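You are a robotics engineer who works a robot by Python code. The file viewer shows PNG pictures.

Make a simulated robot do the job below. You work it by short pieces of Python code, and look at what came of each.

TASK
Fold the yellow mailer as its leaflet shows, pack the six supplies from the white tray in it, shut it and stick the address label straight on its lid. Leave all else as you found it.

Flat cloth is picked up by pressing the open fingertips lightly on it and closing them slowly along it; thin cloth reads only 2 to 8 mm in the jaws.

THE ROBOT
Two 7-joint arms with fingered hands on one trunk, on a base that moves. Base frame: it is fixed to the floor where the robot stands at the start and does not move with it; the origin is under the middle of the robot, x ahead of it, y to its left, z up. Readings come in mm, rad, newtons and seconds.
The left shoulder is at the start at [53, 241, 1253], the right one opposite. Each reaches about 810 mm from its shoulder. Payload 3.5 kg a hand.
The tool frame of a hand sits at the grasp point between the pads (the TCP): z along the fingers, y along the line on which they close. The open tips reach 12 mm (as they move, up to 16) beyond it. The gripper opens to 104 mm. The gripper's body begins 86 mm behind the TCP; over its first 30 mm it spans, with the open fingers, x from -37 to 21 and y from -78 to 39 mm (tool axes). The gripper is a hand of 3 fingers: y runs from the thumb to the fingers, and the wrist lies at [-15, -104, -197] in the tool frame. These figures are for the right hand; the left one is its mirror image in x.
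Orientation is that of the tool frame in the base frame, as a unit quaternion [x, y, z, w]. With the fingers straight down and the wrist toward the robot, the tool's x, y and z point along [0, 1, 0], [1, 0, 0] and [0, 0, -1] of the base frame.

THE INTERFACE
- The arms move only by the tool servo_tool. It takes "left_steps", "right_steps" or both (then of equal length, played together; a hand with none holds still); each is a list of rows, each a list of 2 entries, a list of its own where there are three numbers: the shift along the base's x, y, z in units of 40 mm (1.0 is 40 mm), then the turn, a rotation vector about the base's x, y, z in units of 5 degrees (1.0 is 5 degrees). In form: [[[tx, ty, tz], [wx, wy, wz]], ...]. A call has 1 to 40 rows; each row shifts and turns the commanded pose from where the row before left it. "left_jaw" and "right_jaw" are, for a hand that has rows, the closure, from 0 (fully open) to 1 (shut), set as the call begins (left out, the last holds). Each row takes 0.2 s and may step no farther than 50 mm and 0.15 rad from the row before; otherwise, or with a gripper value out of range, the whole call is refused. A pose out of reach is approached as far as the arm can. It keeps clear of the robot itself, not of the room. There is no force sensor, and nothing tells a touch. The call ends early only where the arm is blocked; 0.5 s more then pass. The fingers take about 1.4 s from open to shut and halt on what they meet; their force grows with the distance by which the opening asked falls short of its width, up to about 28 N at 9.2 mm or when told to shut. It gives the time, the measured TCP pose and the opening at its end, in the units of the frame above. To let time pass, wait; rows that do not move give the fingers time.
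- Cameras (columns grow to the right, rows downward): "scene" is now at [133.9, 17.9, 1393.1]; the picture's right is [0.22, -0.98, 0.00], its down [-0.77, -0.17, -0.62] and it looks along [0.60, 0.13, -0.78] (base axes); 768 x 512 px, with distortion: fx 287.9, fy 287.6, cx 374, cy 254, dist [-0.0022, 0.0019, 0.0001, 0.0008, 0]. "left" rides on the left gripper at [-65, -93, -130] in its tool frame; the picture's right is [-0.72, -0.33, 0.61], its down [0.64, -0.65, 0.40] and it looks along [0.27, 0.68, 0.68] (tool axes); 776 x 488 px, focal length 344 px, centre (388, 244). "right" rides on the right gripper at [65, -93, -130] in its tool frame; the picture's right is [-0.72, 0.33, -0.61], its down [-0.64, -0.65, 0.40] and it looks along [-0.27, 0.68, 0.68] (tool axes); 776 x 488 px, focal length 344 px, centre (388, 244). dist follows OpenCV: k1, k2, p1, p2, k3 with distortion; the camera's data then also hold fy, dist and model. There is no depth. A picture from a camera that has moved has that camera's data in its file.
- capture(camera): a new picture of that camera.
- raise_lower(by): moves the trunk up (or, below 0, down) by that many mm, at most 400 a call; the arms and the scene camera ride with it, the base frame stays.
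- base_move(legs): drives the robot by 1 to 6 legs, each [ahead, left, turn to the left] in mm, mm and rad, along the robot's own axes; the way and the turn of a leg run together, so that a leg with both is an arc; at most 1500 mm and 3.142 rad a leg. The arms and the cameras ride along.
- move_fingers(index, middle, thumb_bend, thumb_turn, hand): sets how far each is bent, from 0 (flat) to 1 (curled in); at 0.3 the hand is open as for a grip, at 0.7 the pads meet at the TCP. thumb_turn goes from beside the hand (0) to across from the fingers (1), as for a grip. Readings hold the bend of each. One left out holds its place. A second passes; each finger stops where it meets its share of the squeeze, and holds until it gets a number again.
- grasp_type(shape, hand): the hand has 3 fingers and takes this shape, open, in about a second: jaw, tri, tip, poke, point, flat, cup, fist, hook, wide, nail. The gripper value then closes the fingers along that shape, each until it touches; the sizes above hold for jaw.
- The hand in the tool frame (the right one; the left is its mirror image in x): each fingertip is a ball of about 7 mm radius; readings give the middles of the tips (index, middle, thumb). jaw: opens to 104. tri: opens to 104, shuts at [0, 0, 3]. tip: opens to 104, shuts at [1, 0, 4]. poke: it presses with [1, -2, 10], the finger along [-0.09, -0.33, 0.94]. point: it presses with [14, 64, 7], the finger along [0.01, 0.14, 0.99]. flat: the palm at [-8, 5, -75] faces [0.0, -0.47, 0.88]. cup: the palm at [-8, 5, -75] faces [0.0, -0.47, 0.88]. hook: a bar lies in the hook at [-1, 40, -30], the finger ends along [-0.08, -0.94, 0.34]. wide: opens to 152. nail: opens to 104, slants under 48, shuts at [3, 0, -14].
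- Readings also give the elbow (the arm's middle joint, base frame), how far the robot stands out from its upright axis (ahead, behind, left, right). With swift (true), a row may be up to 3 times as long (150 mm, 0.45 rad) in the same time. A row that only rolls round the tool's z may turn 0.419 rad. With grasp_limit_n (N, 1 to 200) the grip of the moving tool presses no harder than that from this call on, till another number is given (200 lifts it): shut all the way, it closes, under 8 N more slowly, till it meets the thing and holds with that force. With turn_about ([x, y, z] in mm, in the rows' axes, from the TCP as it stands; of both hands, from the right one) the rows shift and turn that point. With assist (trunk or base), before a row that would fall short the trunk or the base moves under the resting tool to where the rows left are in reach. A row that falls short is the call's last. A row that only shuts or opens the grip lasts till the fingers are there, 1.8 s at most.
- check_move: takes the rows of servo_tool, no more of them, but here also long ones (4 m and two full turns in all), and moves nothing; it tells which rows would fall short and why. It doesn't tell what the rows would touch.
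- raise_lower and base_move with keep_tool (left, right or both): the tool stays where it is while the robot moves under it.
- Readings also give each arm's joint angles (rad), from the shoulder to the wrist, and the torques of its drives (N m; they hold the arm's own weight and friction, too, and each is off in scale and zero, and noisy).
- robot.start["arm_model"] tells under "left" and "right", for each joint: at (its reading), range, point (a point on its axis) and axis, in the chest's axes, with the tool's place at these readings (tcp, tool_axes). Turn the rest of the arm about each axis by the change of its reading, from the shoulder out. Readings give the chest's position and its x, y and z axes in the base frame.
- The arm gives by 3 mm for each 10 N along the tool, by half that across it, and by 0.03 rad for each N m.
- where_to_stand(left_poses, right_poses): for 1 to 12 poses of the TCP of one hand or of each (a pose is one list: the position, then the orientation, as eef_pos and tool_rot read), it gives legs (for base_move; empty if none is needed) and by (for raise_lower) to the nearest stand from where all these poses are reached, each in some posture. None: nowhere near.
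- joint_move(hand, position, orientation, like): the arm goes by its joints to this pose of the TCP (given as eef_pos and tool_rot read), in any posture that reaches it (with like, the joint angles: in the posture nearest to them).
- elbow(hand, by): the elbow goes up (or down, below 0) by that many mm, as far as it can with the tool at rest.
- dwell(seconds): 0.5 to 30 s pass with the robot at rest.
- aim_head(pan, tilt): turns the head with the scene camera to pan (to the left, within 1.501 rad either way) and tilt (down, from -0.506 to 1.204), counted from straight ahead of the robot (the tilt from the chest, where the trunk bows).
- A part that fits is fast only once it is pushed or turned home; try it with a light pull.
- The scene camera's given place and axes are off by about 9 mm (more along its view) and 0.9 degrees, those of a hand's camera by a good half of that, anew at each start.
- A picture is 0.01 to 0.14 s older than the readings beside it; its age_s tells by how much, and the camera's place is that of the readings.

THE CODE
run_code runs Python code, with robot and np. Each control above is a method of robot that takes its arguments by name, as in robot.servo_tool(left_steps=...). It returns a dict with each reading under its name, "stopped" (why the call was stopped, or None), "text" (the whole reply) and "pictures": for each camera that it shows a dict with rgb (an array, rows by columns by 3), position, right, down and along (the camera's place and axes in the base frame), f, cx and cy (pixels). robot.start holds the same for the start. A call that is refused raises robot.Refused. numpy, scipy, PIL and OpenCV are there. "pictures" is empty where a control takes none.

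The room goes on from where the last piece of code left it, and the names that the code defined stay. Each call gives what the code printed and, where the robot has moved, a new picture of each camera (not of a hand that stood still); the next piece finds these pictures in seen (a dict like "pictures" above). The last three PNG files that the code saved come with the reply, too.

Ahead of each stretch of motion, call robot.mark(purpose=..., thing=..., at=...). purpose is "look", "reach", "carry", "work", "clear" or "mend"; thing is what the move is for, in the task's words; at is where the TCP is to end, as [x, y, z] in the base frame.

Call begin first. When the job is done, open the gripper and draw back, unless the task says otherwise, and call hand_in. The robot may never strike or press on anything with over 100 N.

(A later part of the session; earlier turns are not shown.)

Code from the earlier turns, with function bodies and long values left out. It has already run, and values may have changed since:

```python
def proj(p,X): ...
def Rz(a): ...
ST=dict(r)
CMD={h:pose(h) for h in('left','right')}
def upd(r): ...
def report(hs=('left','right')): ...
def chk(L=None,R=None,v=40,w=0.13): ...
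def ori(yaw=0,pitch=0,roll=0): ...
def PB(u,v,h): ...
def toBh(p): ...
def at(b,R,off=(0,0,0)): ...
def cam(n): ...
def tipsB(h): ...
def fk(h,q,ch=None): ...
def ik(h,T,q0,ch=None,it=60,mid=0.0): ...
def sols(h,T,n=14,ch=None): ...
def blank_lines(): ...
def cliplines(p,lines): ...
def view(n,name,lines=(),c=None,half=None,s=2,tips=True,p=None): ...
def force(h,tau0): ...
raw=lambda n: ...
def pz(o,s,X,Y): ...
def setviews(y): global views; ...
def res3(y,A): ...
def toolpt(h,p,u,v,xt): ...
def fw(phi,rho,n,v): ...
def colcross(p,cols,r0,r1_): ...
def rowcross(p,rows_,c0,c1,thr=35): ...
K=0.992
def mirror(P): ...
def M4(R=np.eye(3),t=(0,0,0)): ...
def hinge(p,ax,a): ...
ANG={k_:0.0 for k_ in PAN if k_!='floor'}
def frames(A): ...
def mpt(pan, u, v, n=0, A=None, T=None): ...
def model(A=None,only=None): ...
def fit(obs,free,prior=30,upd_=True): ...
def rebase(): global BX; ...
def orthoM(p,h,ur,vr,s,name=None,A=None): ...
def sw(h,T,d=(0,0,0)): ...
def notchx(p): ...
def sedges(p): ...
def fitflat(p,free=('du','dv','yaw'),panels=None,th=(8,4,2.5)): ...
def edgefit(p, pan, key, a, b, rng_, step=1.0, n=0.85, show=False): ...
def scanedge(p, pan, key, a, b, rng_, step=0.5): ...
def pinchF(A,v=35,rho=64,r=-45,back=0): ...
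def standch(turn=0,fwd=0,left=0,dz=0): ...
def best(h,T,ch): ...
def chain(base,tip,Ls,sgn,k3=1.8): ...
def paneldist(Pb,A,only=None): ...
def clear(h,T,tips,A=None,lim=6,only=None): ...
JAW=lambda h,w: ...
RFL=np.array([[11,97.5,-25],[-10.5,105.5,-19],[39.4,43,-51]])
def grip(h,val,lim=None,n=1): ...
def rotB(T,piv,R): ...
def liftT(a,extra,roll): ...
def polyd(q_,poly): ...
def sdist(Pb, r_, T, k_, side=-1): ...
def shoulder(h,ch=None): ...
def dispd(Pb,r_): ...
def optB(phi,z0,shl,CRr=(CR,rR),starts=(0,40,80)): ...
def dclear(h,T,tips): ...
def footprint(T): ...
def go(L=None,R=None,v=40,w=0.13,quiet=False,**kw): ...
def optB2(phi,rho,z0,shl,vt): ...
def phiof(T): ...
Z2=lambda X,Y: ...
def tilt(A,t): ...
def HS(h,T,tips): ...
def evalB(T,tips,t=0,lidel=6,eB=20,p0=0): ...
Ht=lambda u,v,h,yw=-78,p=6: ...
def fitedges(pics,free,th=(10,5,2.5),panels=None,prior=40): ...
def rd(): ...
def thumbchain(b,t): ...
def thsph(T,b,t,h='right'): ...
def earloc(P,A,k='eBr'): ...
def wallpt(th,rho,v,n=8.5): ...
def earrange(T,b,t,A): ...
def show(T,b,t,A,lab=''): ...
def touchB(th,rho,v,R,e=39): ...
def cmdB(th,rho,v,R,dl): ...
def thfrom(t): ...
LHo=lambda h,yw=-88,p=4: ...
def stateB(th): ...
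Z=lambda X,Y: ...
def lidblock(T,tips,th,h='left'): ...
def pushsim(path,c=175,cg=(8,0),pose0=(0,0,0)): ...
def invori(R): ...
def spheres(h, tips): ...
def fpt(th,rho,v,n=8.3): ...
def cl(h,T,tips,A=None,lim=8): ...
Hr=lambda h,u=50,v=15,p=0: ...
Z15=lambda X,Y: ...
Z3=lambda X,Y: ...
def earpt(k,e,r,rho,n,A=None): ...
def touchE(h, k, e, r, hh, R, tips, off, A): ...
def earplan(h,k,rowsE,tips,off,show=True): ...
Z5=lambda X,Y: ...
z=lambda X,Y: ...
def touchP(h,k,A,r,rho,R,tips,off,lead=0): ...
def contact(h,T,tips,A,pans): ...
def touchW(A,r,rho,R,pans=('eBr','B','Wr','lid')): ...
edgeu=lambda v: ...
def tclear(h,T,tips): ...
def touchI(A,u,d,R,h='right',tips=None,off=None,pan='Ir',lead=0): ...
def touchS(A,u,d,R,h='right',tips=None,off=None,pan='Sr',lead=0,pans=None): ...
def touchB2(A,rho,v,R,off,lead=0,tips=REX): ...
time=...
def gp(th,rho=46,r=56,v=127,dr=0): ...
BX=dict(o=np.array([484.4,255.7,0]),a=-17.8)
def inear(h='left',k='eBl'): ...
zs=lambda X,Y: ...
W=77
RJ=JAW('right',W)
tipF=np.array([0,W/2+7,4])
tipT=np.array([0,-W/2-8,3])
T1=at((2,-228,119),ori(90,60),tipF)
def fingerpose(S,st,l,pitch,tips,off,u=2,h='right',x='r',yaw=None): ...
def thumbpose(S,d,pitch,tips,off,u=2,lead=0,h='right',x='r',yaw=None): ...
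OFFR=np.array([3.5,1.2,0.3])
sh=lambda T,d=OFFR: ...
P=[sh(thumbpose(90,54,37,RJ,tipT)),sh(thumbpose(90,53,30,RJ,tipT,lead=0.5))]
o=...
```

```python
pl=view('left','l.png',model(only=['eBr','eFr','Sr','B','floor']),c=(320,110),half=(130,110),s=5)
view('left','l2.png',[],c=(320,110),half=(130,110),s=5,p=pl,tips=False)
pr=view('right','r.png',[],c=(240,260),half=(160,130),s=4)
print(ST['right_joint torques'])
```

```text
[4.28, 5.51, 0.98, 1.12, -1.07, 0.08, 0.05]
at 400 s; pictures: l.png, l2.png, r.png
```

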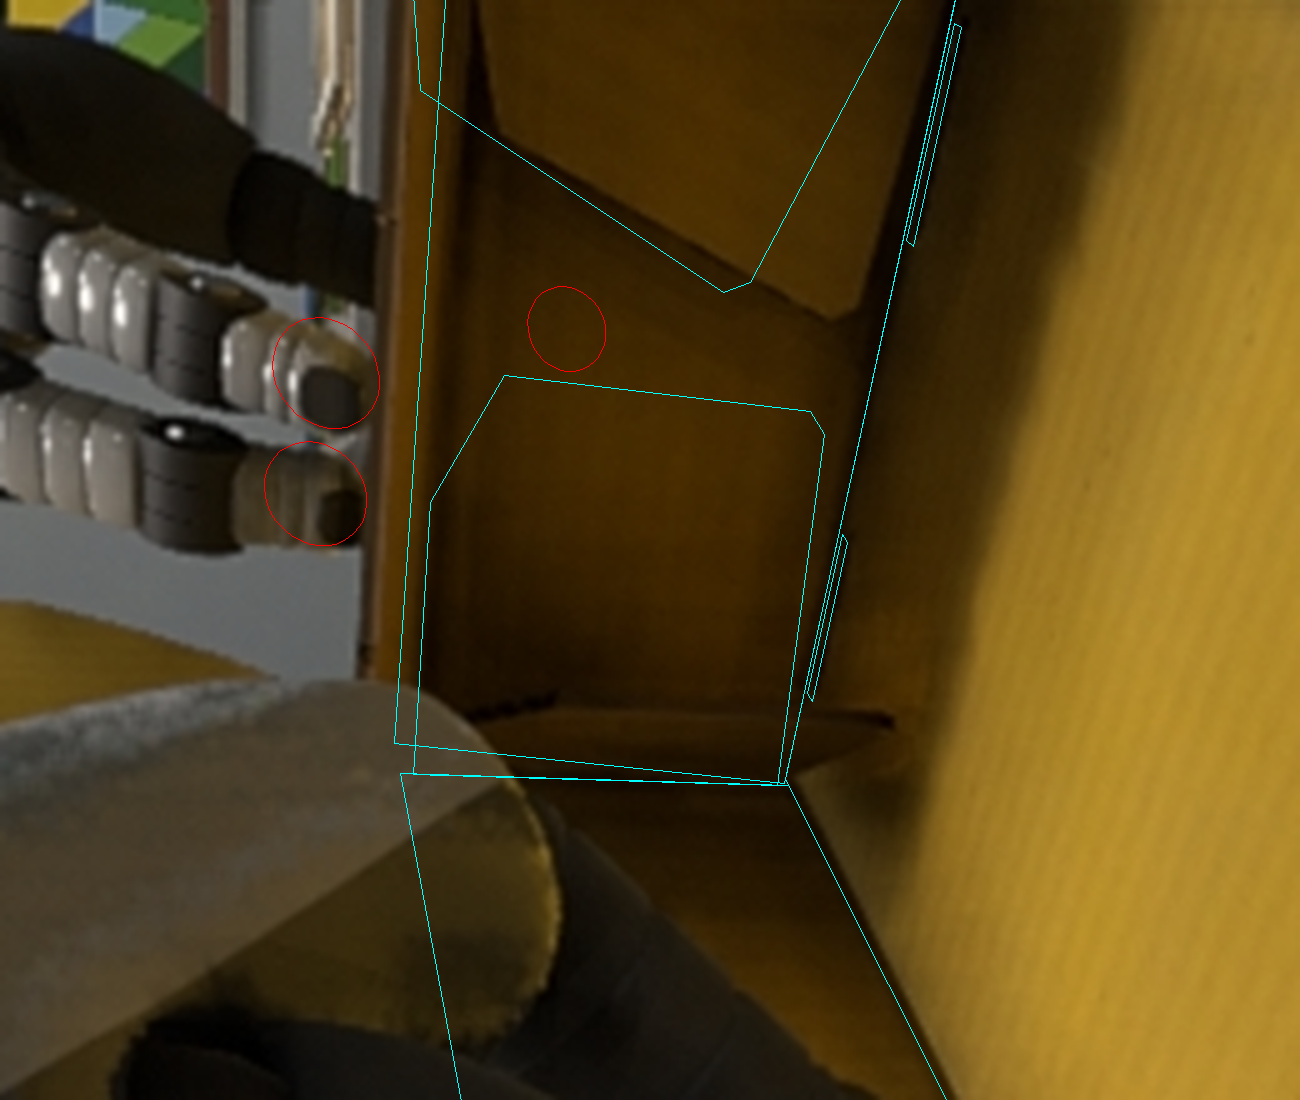

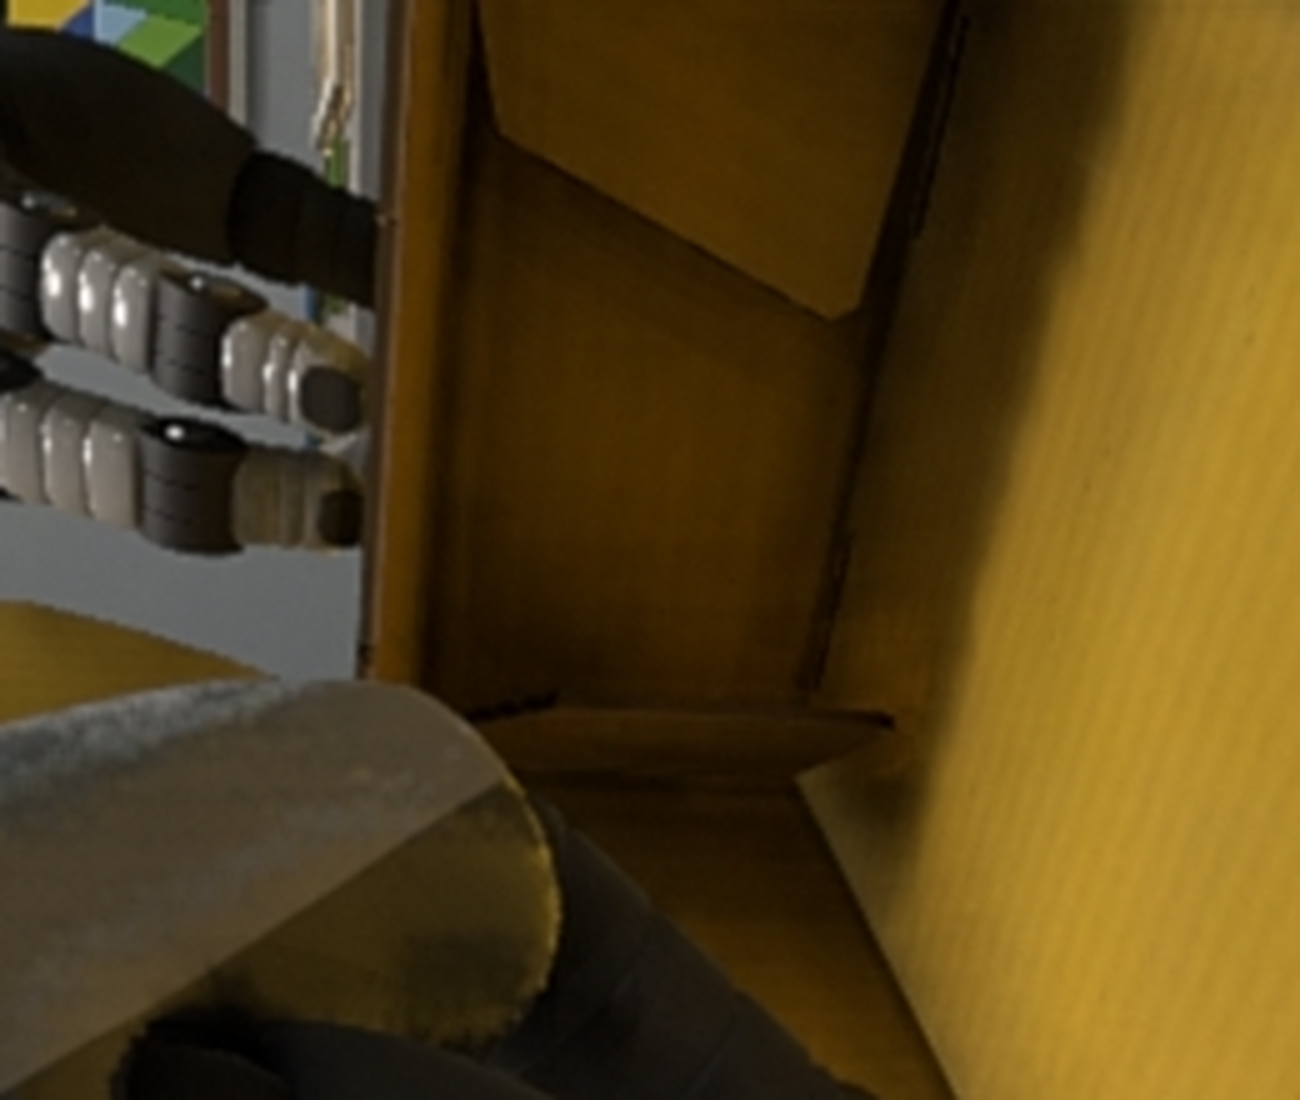

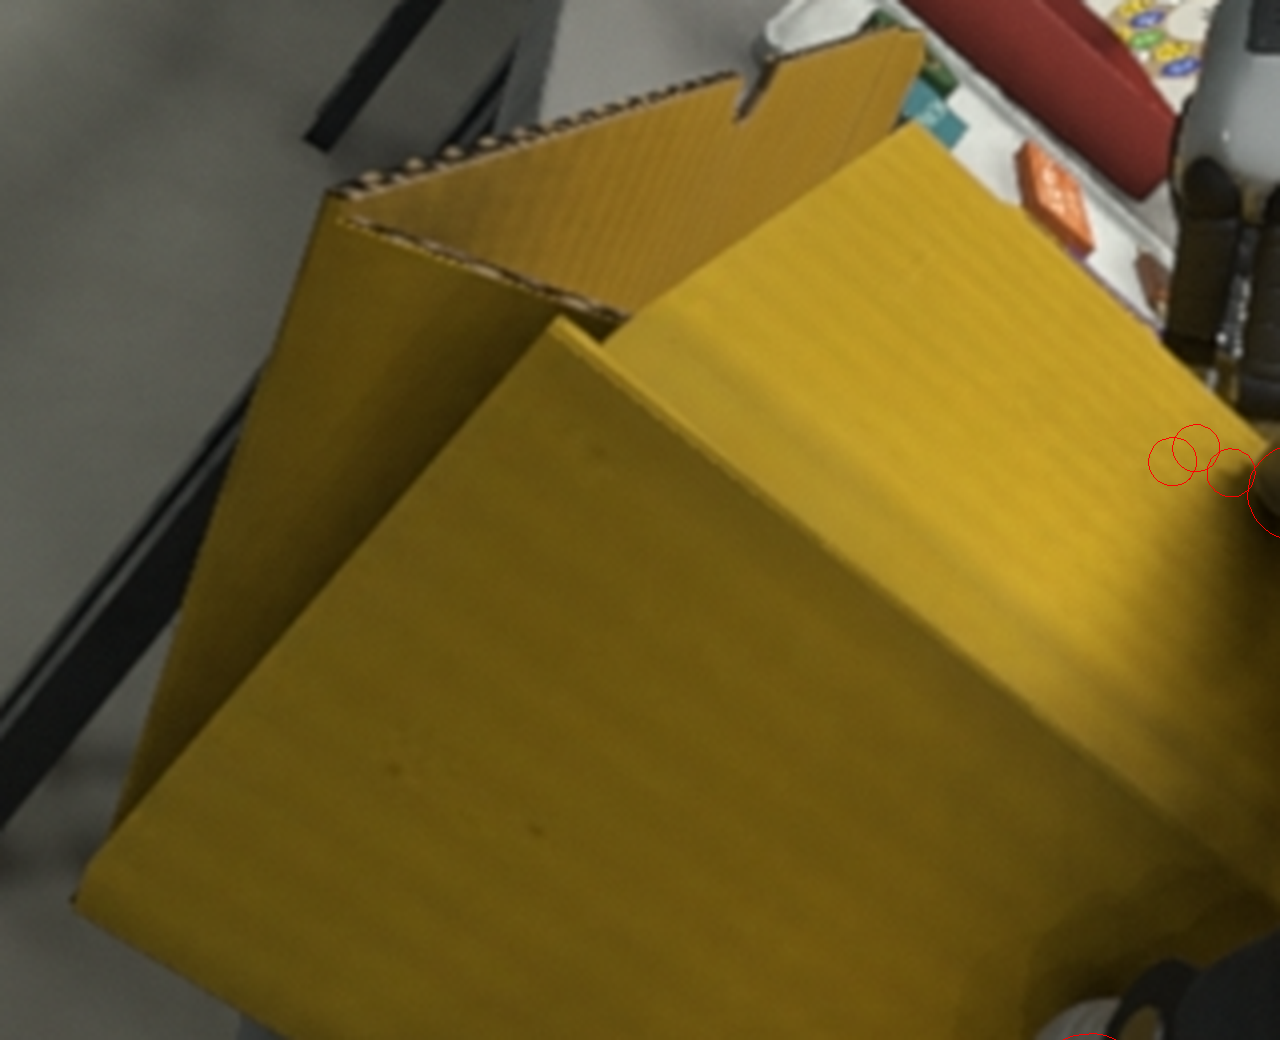

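```python
ps=cam('scene')
zl=lambda X,Y: pz((190,0),5,X,Y); zr=lambda X,Y: pz((80,130),4,X,Y); z7=lambda X,Y: pz((360,220),7,X,Y)
ANG.update(eBr=160,eFr=115,F=75)
obs=[(pl,zl(890,722),('eBr',88,-206)),(pl,zl(557,699),('eBr',149,-208)),(pl,zl(498,135),('eFr',-149,-208)),(pl,zl(830,321),('eFr',-91,-208)),(pl,zl(858,308),('eFr',-87.5,-204)),
(pl,zl(797,778),('floor',85,-129,0.85)),(pl,zl(815,688),('floor',62,-124,0.85)),(pl,zl(372,672),('Ir',60,-305)),
(pr,zr(560,317),('Sr',-86,-215,-0.85)),(pr,zr(912,122),('Ir',-79,-302,-0.85)),(pr,zr(72,905),('Sr',-86,-131,-0.85)),(pr,zr(328,190),('F',-168,-128,-0.85)),(pr,zr(738,72),('F',-168,-10.7)),(pr,zr(922,30),('eFl',-149,208)),
(ps,z7(413,200),('Ir',79,-302)),(ps,z7(361,785),('Ir',-79,-302)),(ps,z7(750,1012),('F',-168,-128))]
A0=dict(ANG)
fit(obs[:-4]+obs[-3:],['du','dv','yaw','eBr','eFr','F','Sr','str','tr'],prior=100)
for o_ in obs: print(o_[2],(proj(o_[0],PB(*mpt(*o_[2])))-o_[1]).round(1))
view('left','l.png',model(only=['eBr','eFr','Sr','B','floor','Ir']),c=(320,110),half=(130,110),s=5,p=pl)
view('right','r.png',model(only=['eFr','Sr','F','floor','Ir','str']),c=(300,300),half=(240,180),s=2.7,p=pr)
view('scene','s.png',model(),c=(400,240),half=(200,150),s=3.4,p=ps)
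```

```text
{'du': -2.8, 'dv': 2.8, 'yaw': -0.1, 'eBr': 144.6, 'eFr': 116.3, 'F': 75.1, 'Sr': 92.0, 'str': 76.8, 'tr': -0.2} res [ 0.9  0.9  1.6  1.5  1.6  2.   0.4 34.   2.8  0.6  1.7  1.8  1.4  1.2  1.5  1.5]
('eBr', 88, -206) [ 0.9 -0.5]
('eBr', 149, -208) [-0.9  0.5]
('eFr', -149, -208) [-0.8 -1.6]
('eFr', -91, -208) [-0.3 -1.5]
('eFr', -87.5, -204) [-1.  -1.6]
('floor', 85, -129, 0.85) [-2.  -0.3]
('floor', 62, -124, 0.85) [-0.2  0.4]
('Ir', 60, -305) [-6.4 34. ]
('Sr', -86, -215, -0.85) [-0.9  2.8]
('Ir', -79, -302, -0.85) [-0.6  0.6]
('Sr', -86, -131, -0.85) [-1.1 -1.7]
('F', -168, -128, -0.85) [1.6 1.8]
('F', -168, -10.7) [-0.2  1.4]
('eFl', -149, 208) [-0.9  9.1]
('Ir', 79, -302) [-1.2  1.2]
('Ir', -79, -302) [-1.3  1.5]
('F', -168, -128) [-1.5  1.1]
at 400 s; pictures: l.png, r.png, s.png
```

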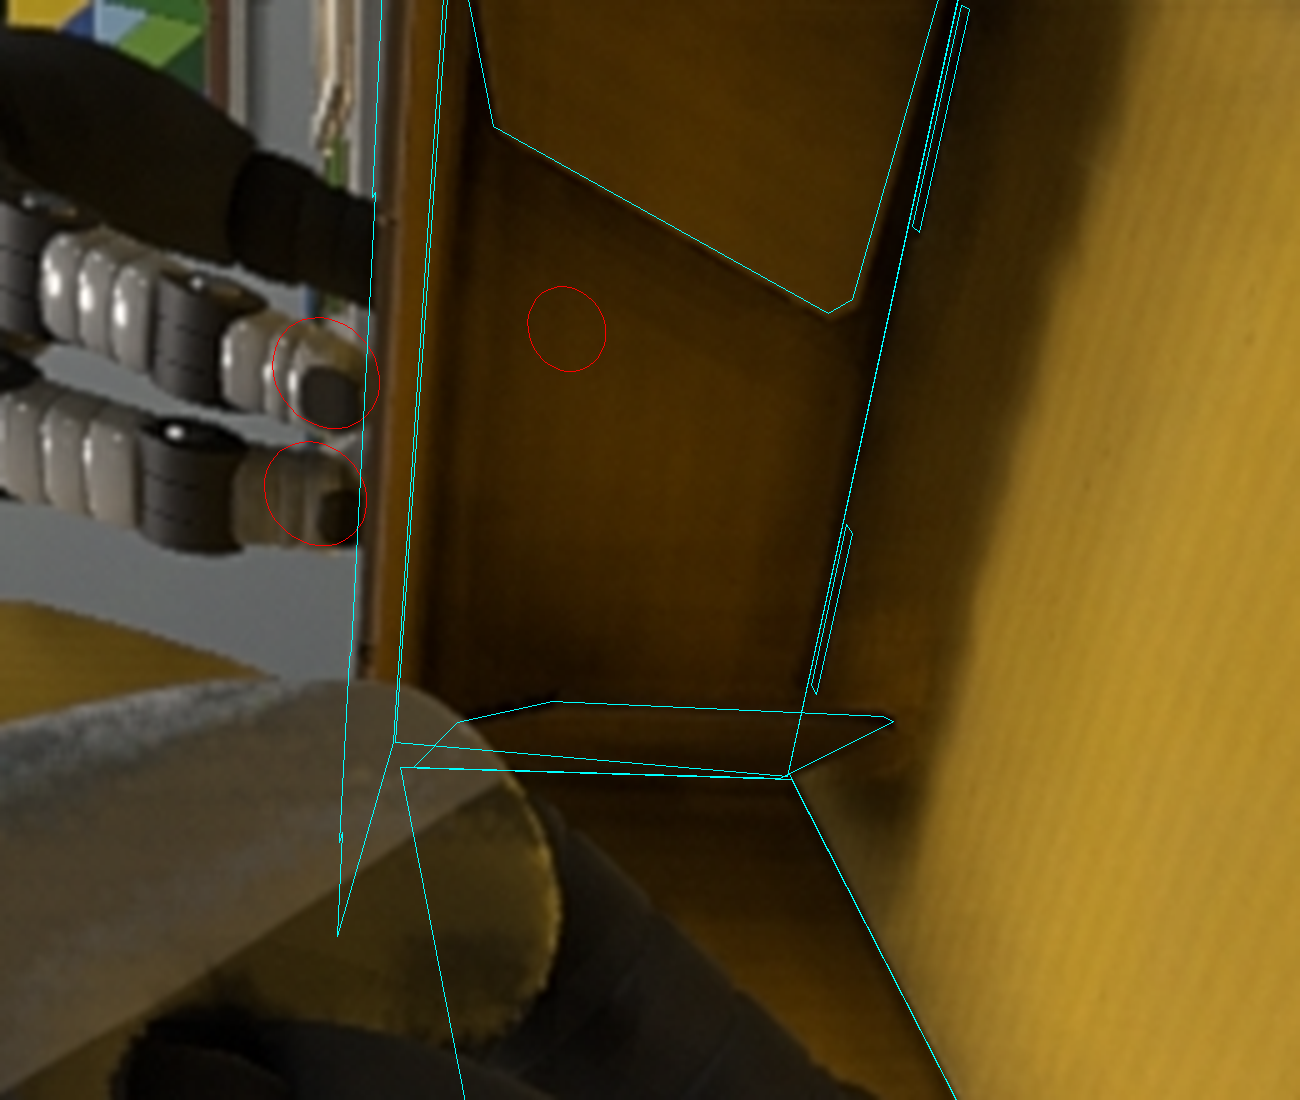

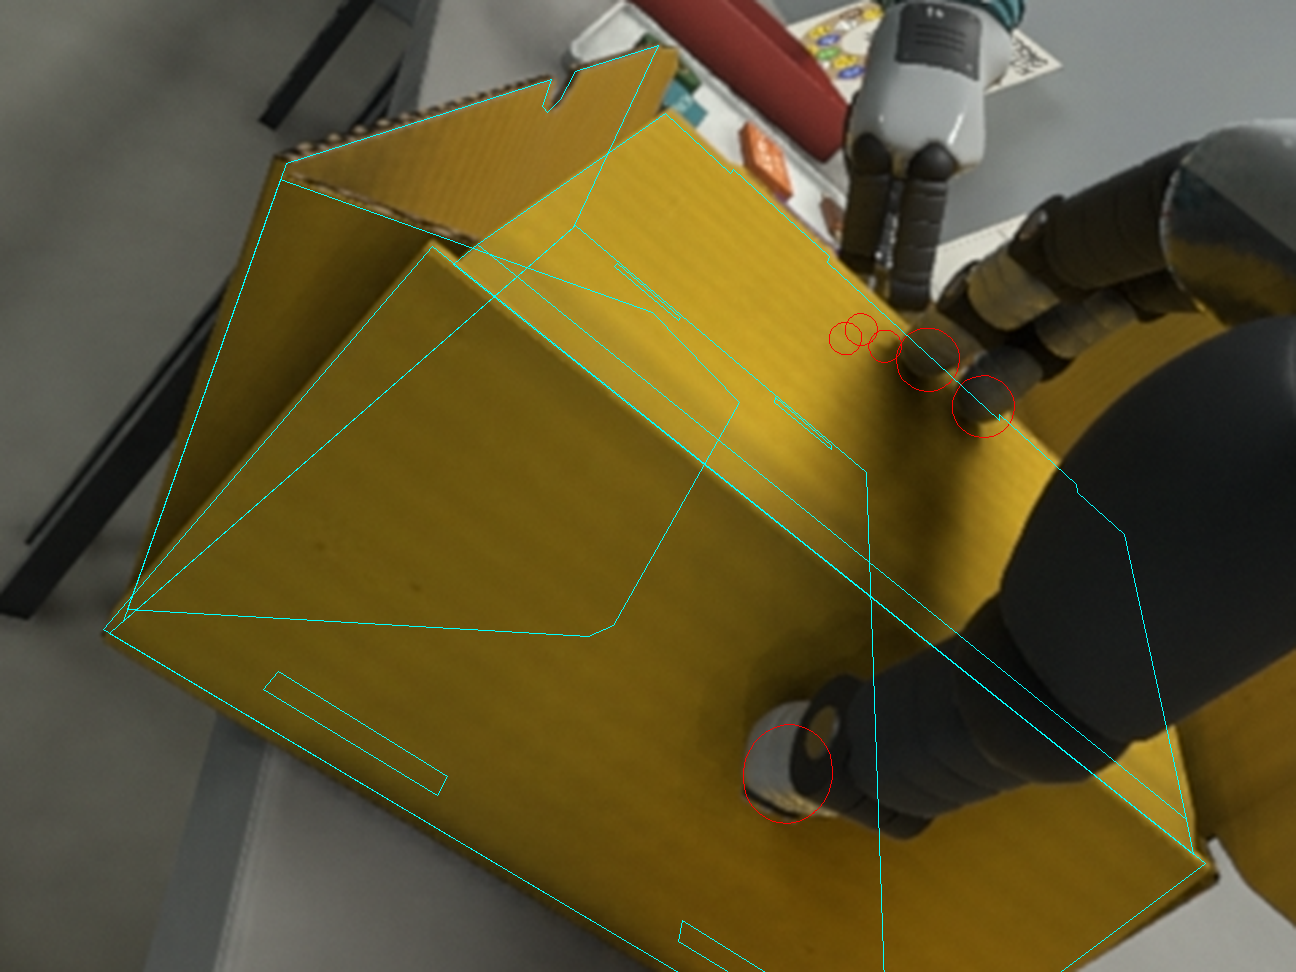

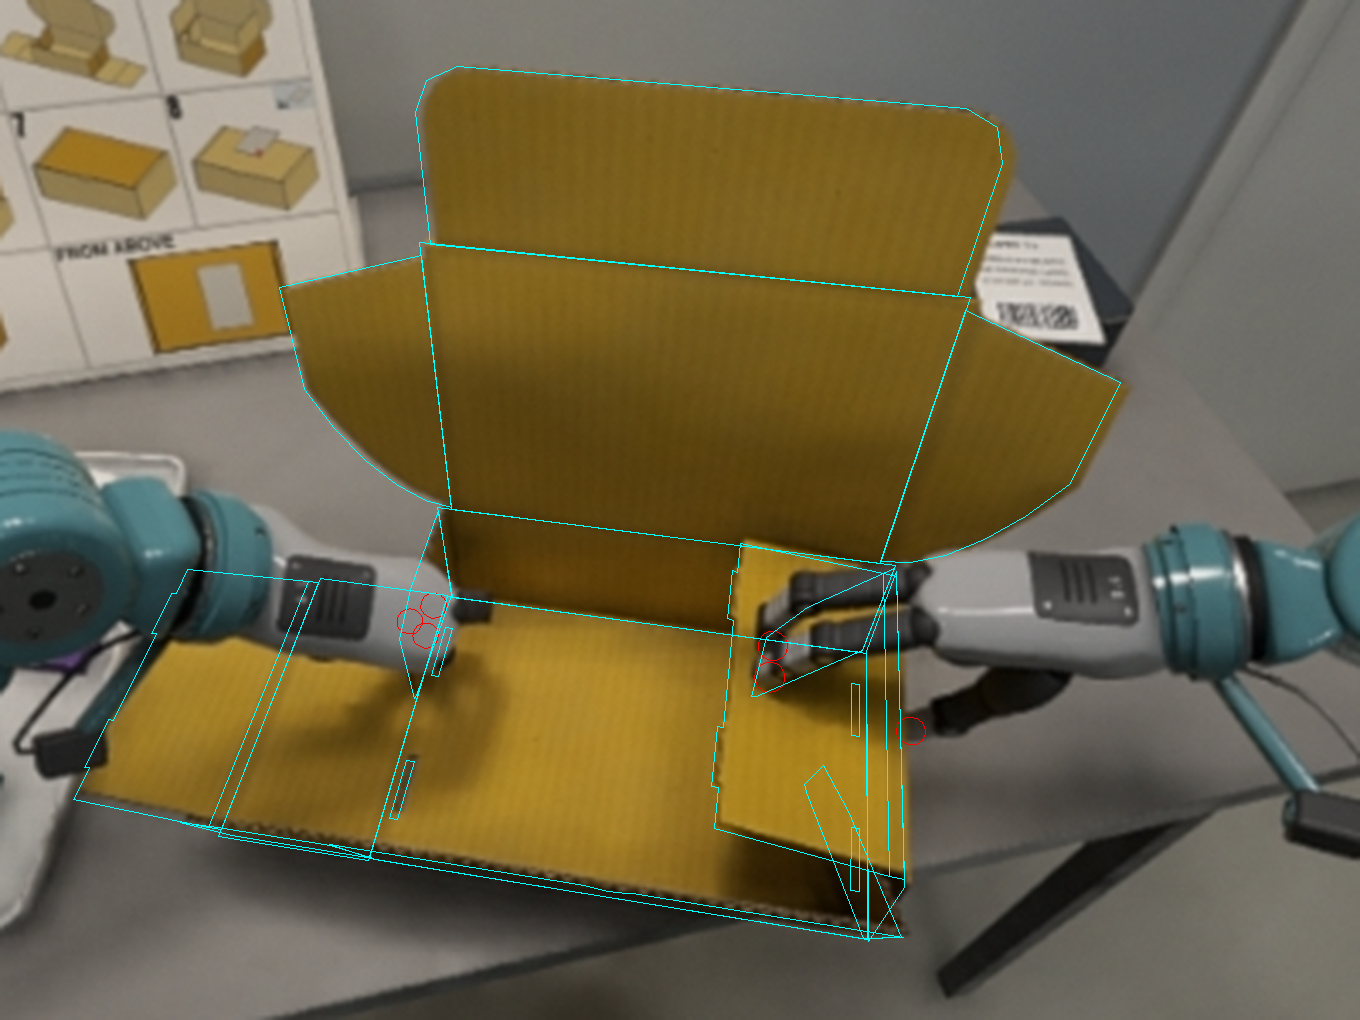

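```python
ANG.update(du=0.,dv=0.,yaw=0.,tr=0.)
dB=lambda u,v,h: Rz(BX['a'])@np.array([u,v,h],float)
T=(CMD['right'][0]+dB(0,-5.5,0),CMD['right'][1])
robot.mark(purpose='mend',thing='right side wall of the mailer',at=T[0].tolist())
o=go(R=[T],v=2)
print(ST['right_bend'],ST['right_fingertips'],ST['right_width'],ST['right_joint torques']); report(['left']); print(tipsB('right'))
time.sleep(0.7)
ANG.update(Sr=87,str=86,eBr=90,eFr=95)
ps=view('scene','s.png',model(),c=(440,300),half=(80,80),s=7)
pl=view('left','l.png',model(only=['eBr','eFr','Sr','B','floor']),c=(320,110),half=(130,110),s=5)
pr=view('right','r.png',model(only=['eFr','Sr','F','floor','Ir','str']),c=(300,300),half=(240,180),s=2.7)
```

```text
right [422.2 196.  902.1] err [-1.8  0.7  0.4] rot err [-0.3 -0.1  0.1] w 79.5 q [0.286, 0.897, -0.438, 2.051, 1.812, -0.913, -1.056]
[0.4, 0.39, 0.4, 0.99] [[6.5, 45.1, 3.3], [-11.8, 47.8, 5.4], [-0.7, -47.0, 2.6]] 79.5 [6.23, 6.74, 3.71, 2.68, 0.17, 0.15, 0.13]
left [552.3 389.7 870.7] err [0.1 1.8 2. ] rot err [-0.4  0.1 -0.1] w 0.3 q [0.513, 0.663, -0.688, 2.112, -2.169, 1.065, 2.096]
[[  -4.   -61.6   99.9]
 [  14.2  -58.2   99.5]
 [   3.5 -141.9   54.8]]
at 401 s; pictures: scene, right, s.png, l.png, r.png
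```

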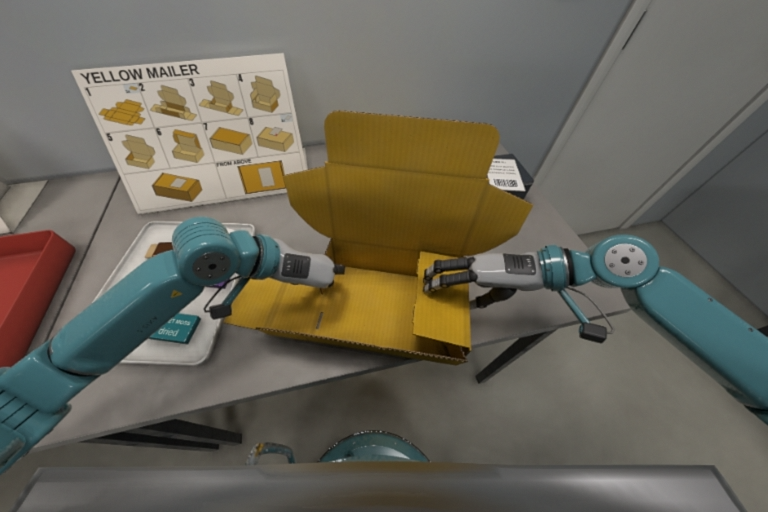

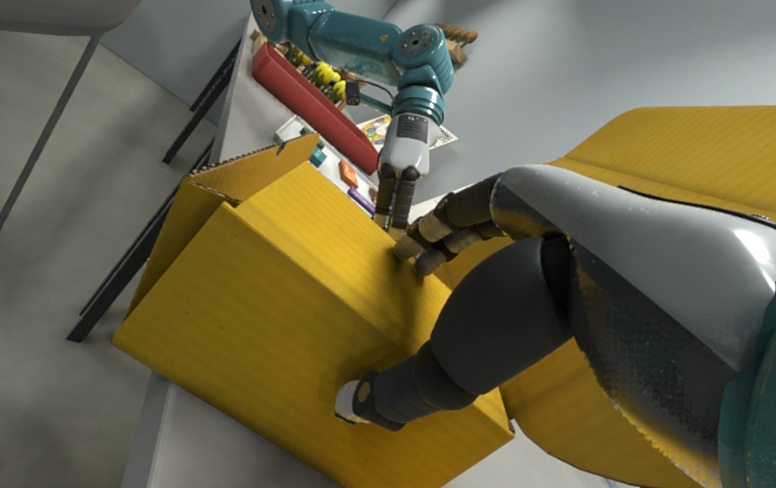

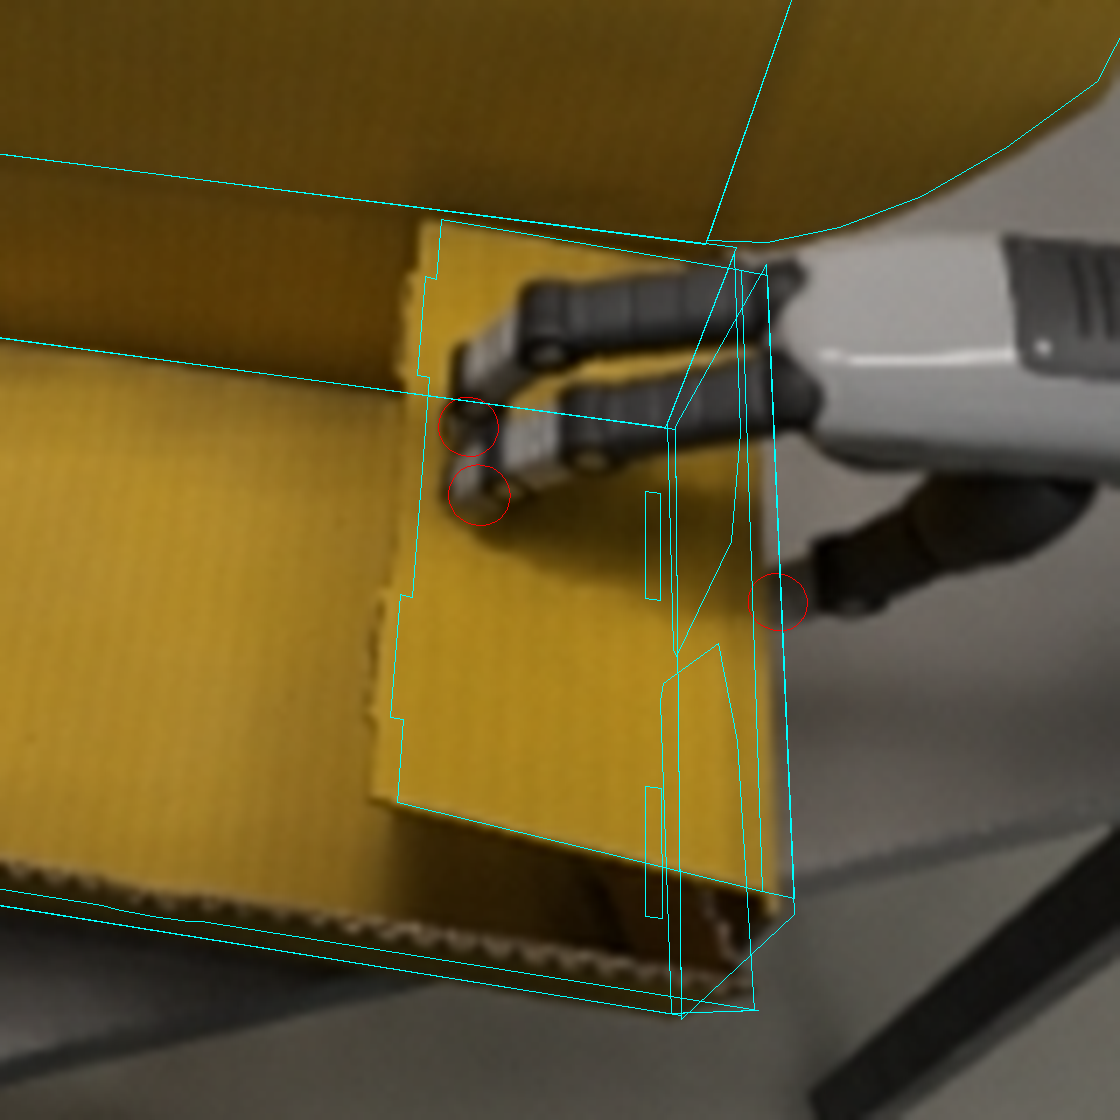

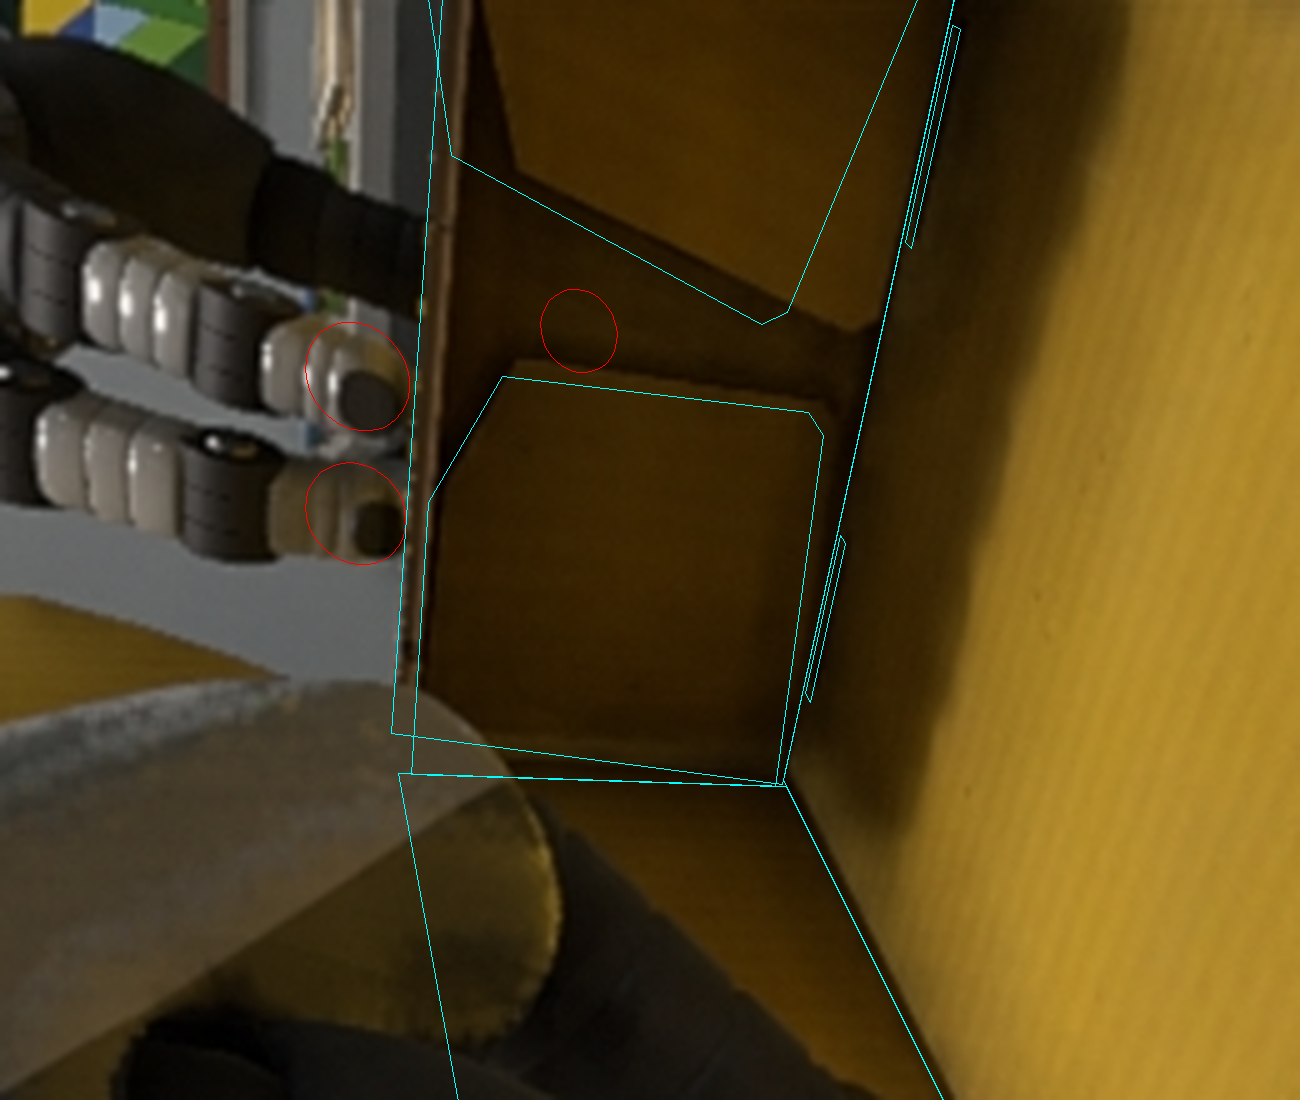

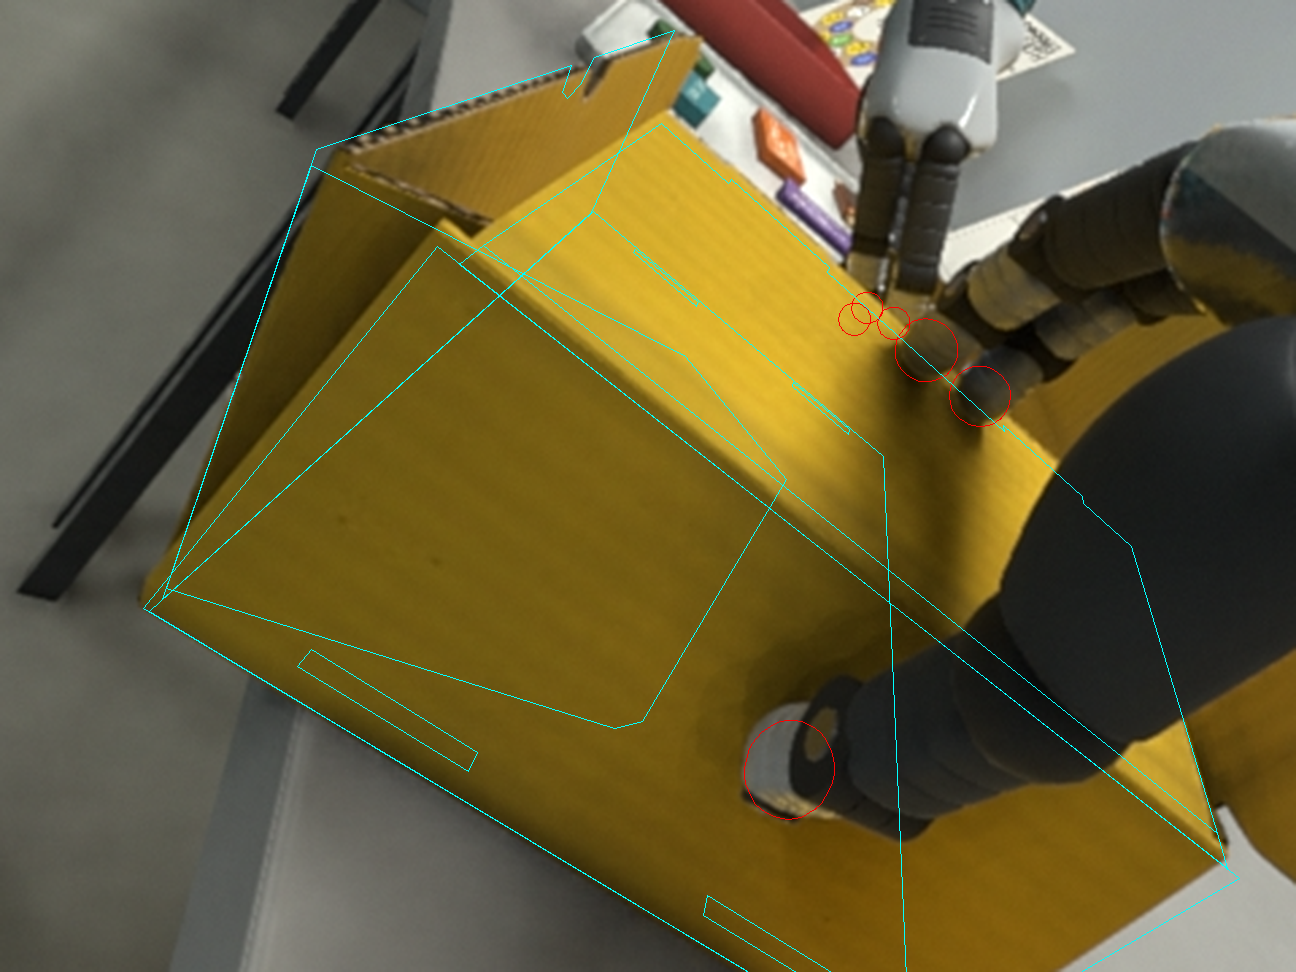

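```python
zr=lambda X,Y: pz((60,120),2.7,X,Y)
obs=[(pl,zl(517,360),('eBr',149,-208)),(pl,zl(830,400),('eBr',91,-208)),(pl,zl(517,172),('eFr',-149,-208)),(pl,zl(850,331),('eFr',-91,-208)),(pl,zl(880,322),('eFr',-87.5,-204)),
(pl,zl(795,778),('floor',85,-129,0.85)),(pl,zl(438,228),('Ir',-30,-305)),
(pr,zr(442,219),('Sr',-86,-215,-0.85)),(pr,zr(668,110),('Ir',-79,-302,-0.85)),(pr,zr(138,600),('Sr',-86,-131,-0.85)),(pr,zr(334,152),('F',-168,-128,-0.85)),(pr,zr(587,66),('F',-168,-10.7)),(pr,zr(1228,858),('Sr',86,-215,-0.85)),
(ps,z7(422,222),('Ir',79,-302)),(ps,z7(372,796),('Ir',-79,-302)),(ps,z7(748,990),('F',-168,-128))]
fit(obs,['du','dv','yaw','eBr','eFr','F','Sr','str','dh'],prior=100)
view('left','l.png',model(only=['eBr','eFr','Sr','B','floor','Ir']),c=(320,110),half=(130,110),s=5,p=pl)
view('scene','s.png',model(),c=(400,240),half=(200,150),s=3.4,p=ps)
print(mpt('eFr',-162,-184),mpt('Ir',-30,-240,0.85),mpt('Ir',0,-302))
```

```text
{'du': 0.0, 'dv': 1.0, 'yaw': -0.9, 'eBr': 89.8, 'eFr': 117.8, 'F': 78.0, 'Sr': 90.2, 'str': 82.8, 'dh': -0.7} res [1.7 2.9 0.7 0.2 1.1 1.8 1.9 2.9 2.3 1.1 0.6 3.1 2.1 0.2 1.1 1.2]
[-53.7  -99.21  85.09] [ -31.43 -103.35   85.63] [ -0.69 -42.88  93.89]
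at 401 s; pictures: l.png, s.png
```

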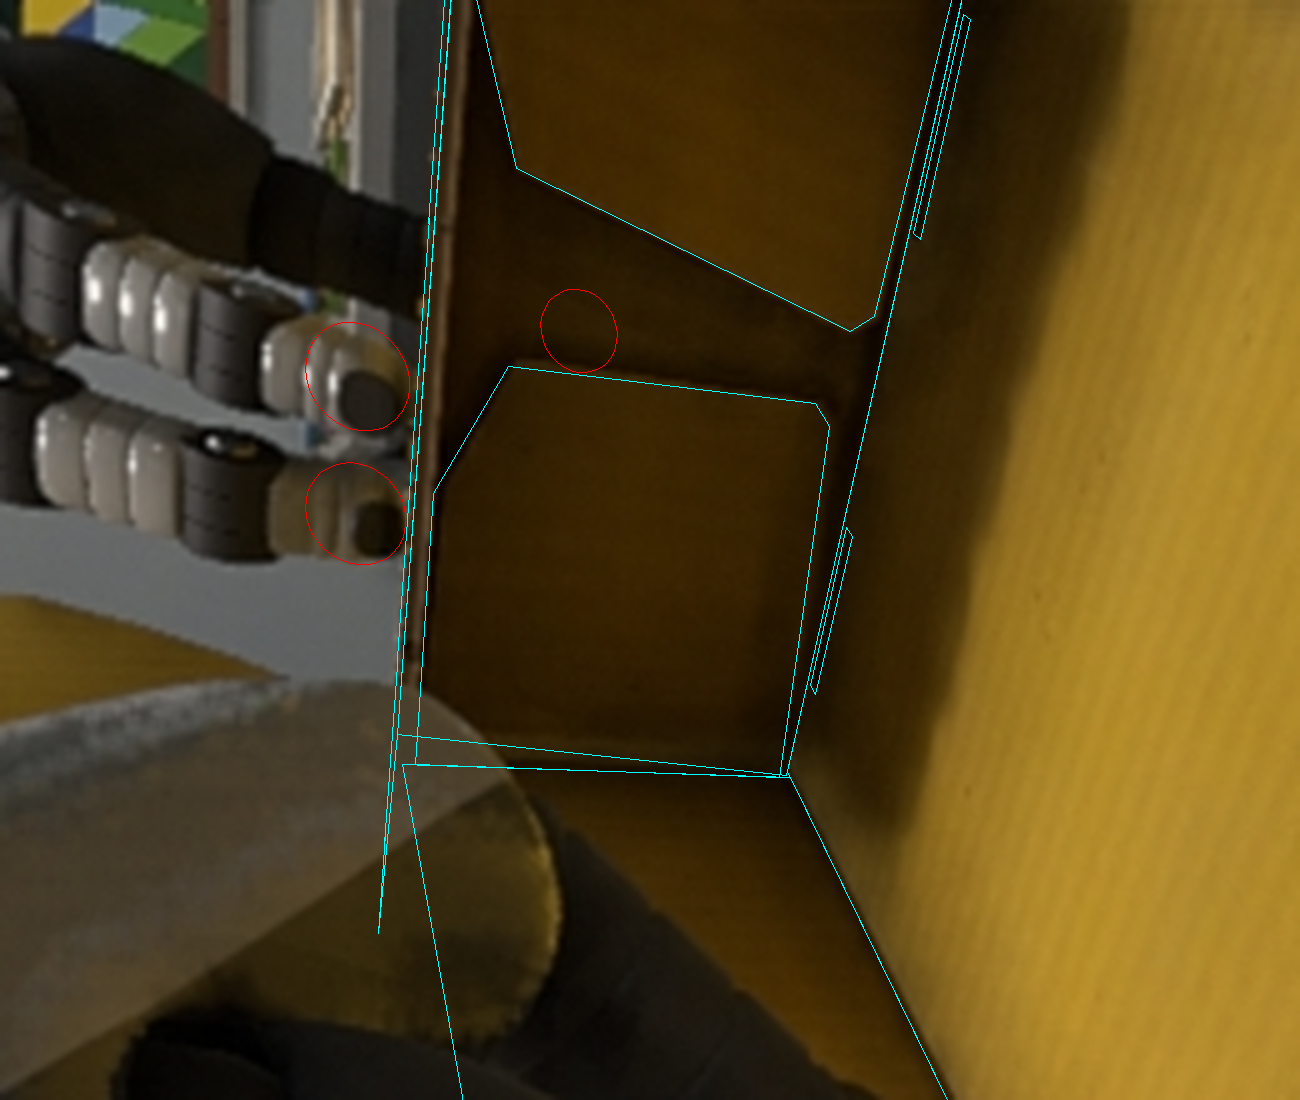

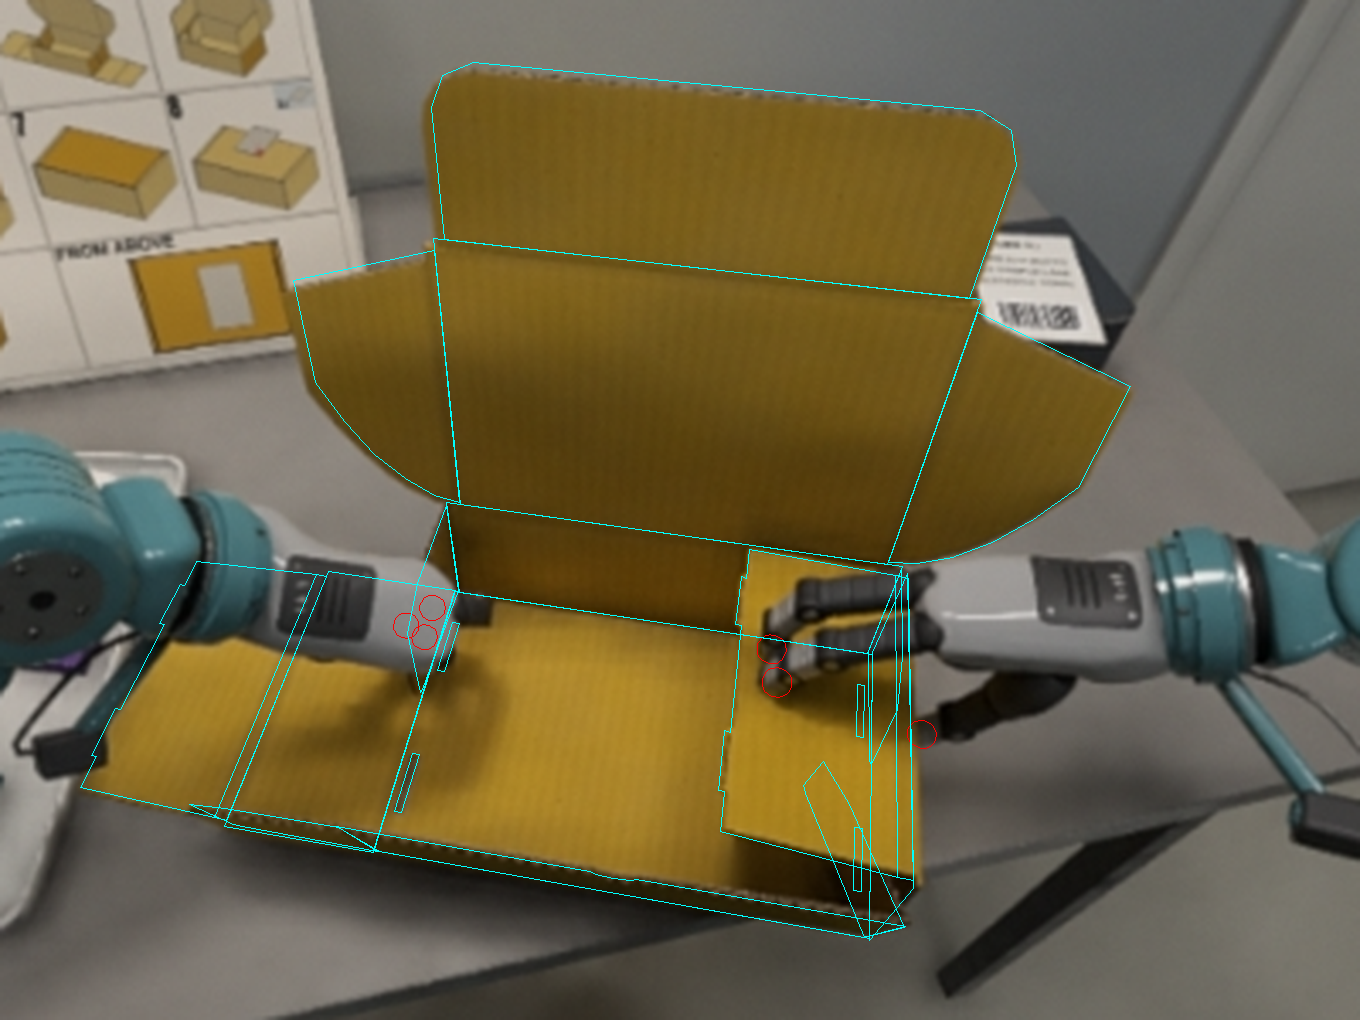

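```python
ANG.update(du=0.,dv=0.,yaw=0.,dh=0.)
th0=toBh(CMD['right'][0]+CMD['right'][1]@tipT); print(th0)
T=at(th0+[0,-0.8,-1],ori(90,22),tipT)
robot.mark(purpose='work',thing='right inner wall of the mailer',at=T[0].tolist())
o=go(R=[T],v=4,w=0.025)
print(ST['right_bend'],ST['right_fingertips'],ST['right_width'],ST['right_joint torques']); report(['left']); print(tipsB('right'))
time.sleep(0.7)
ANG.update(Sr=90,str=93,eBr=90,eFr=92,F=86)
ps=view('scene','s.png',model(),c=(440,300),half=(80,80),s=7)
pl=view('left','l.png',model(only=['eBr','eFr','Sr','B','floor']),c=(320,110),half=(130,110),s=5)
pr=view('right','r.png',model(only=['eFr','Sr','F','floor','Ir','str']),c=(300,300),half=(240,180),s=2.7)
```

```text
[   4.56 -140.99   54.15]
right [423.5 197.9 897.5] err [-1.6  0.5  2.4] rot err [-0.2 -0.2  0. ] w 76.8 q [0.389, 0.906, -0.531, 2.094, 1.632, -0.948, -0.859]
[0.41, 0.42, 0.4, 0.99] [[6.2, 45.6, 3.2], [-10.3, 43.3, 4.1], [-0.7, -47.0, 2.6]] 76.8 [5.93, 5.95, 2.57, 2.07, -0.08, -0.4, 0.08]
left [552.3 389.7 870.7] err [0.1 1.8 2. ] rot err [-0.4  0.1 -0.1] w 0.3 q [0.515, 0.663, -0.688, 2.112, -2.169, 1.065, 2.096]
[[  -3.4  -56.6   89.8]
 [  13.1  -58.4   88.2]
 [   3.7 -142.8   55.9]]
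at 403 s; pictures: scene, right, s.png, l.png, r.png
```

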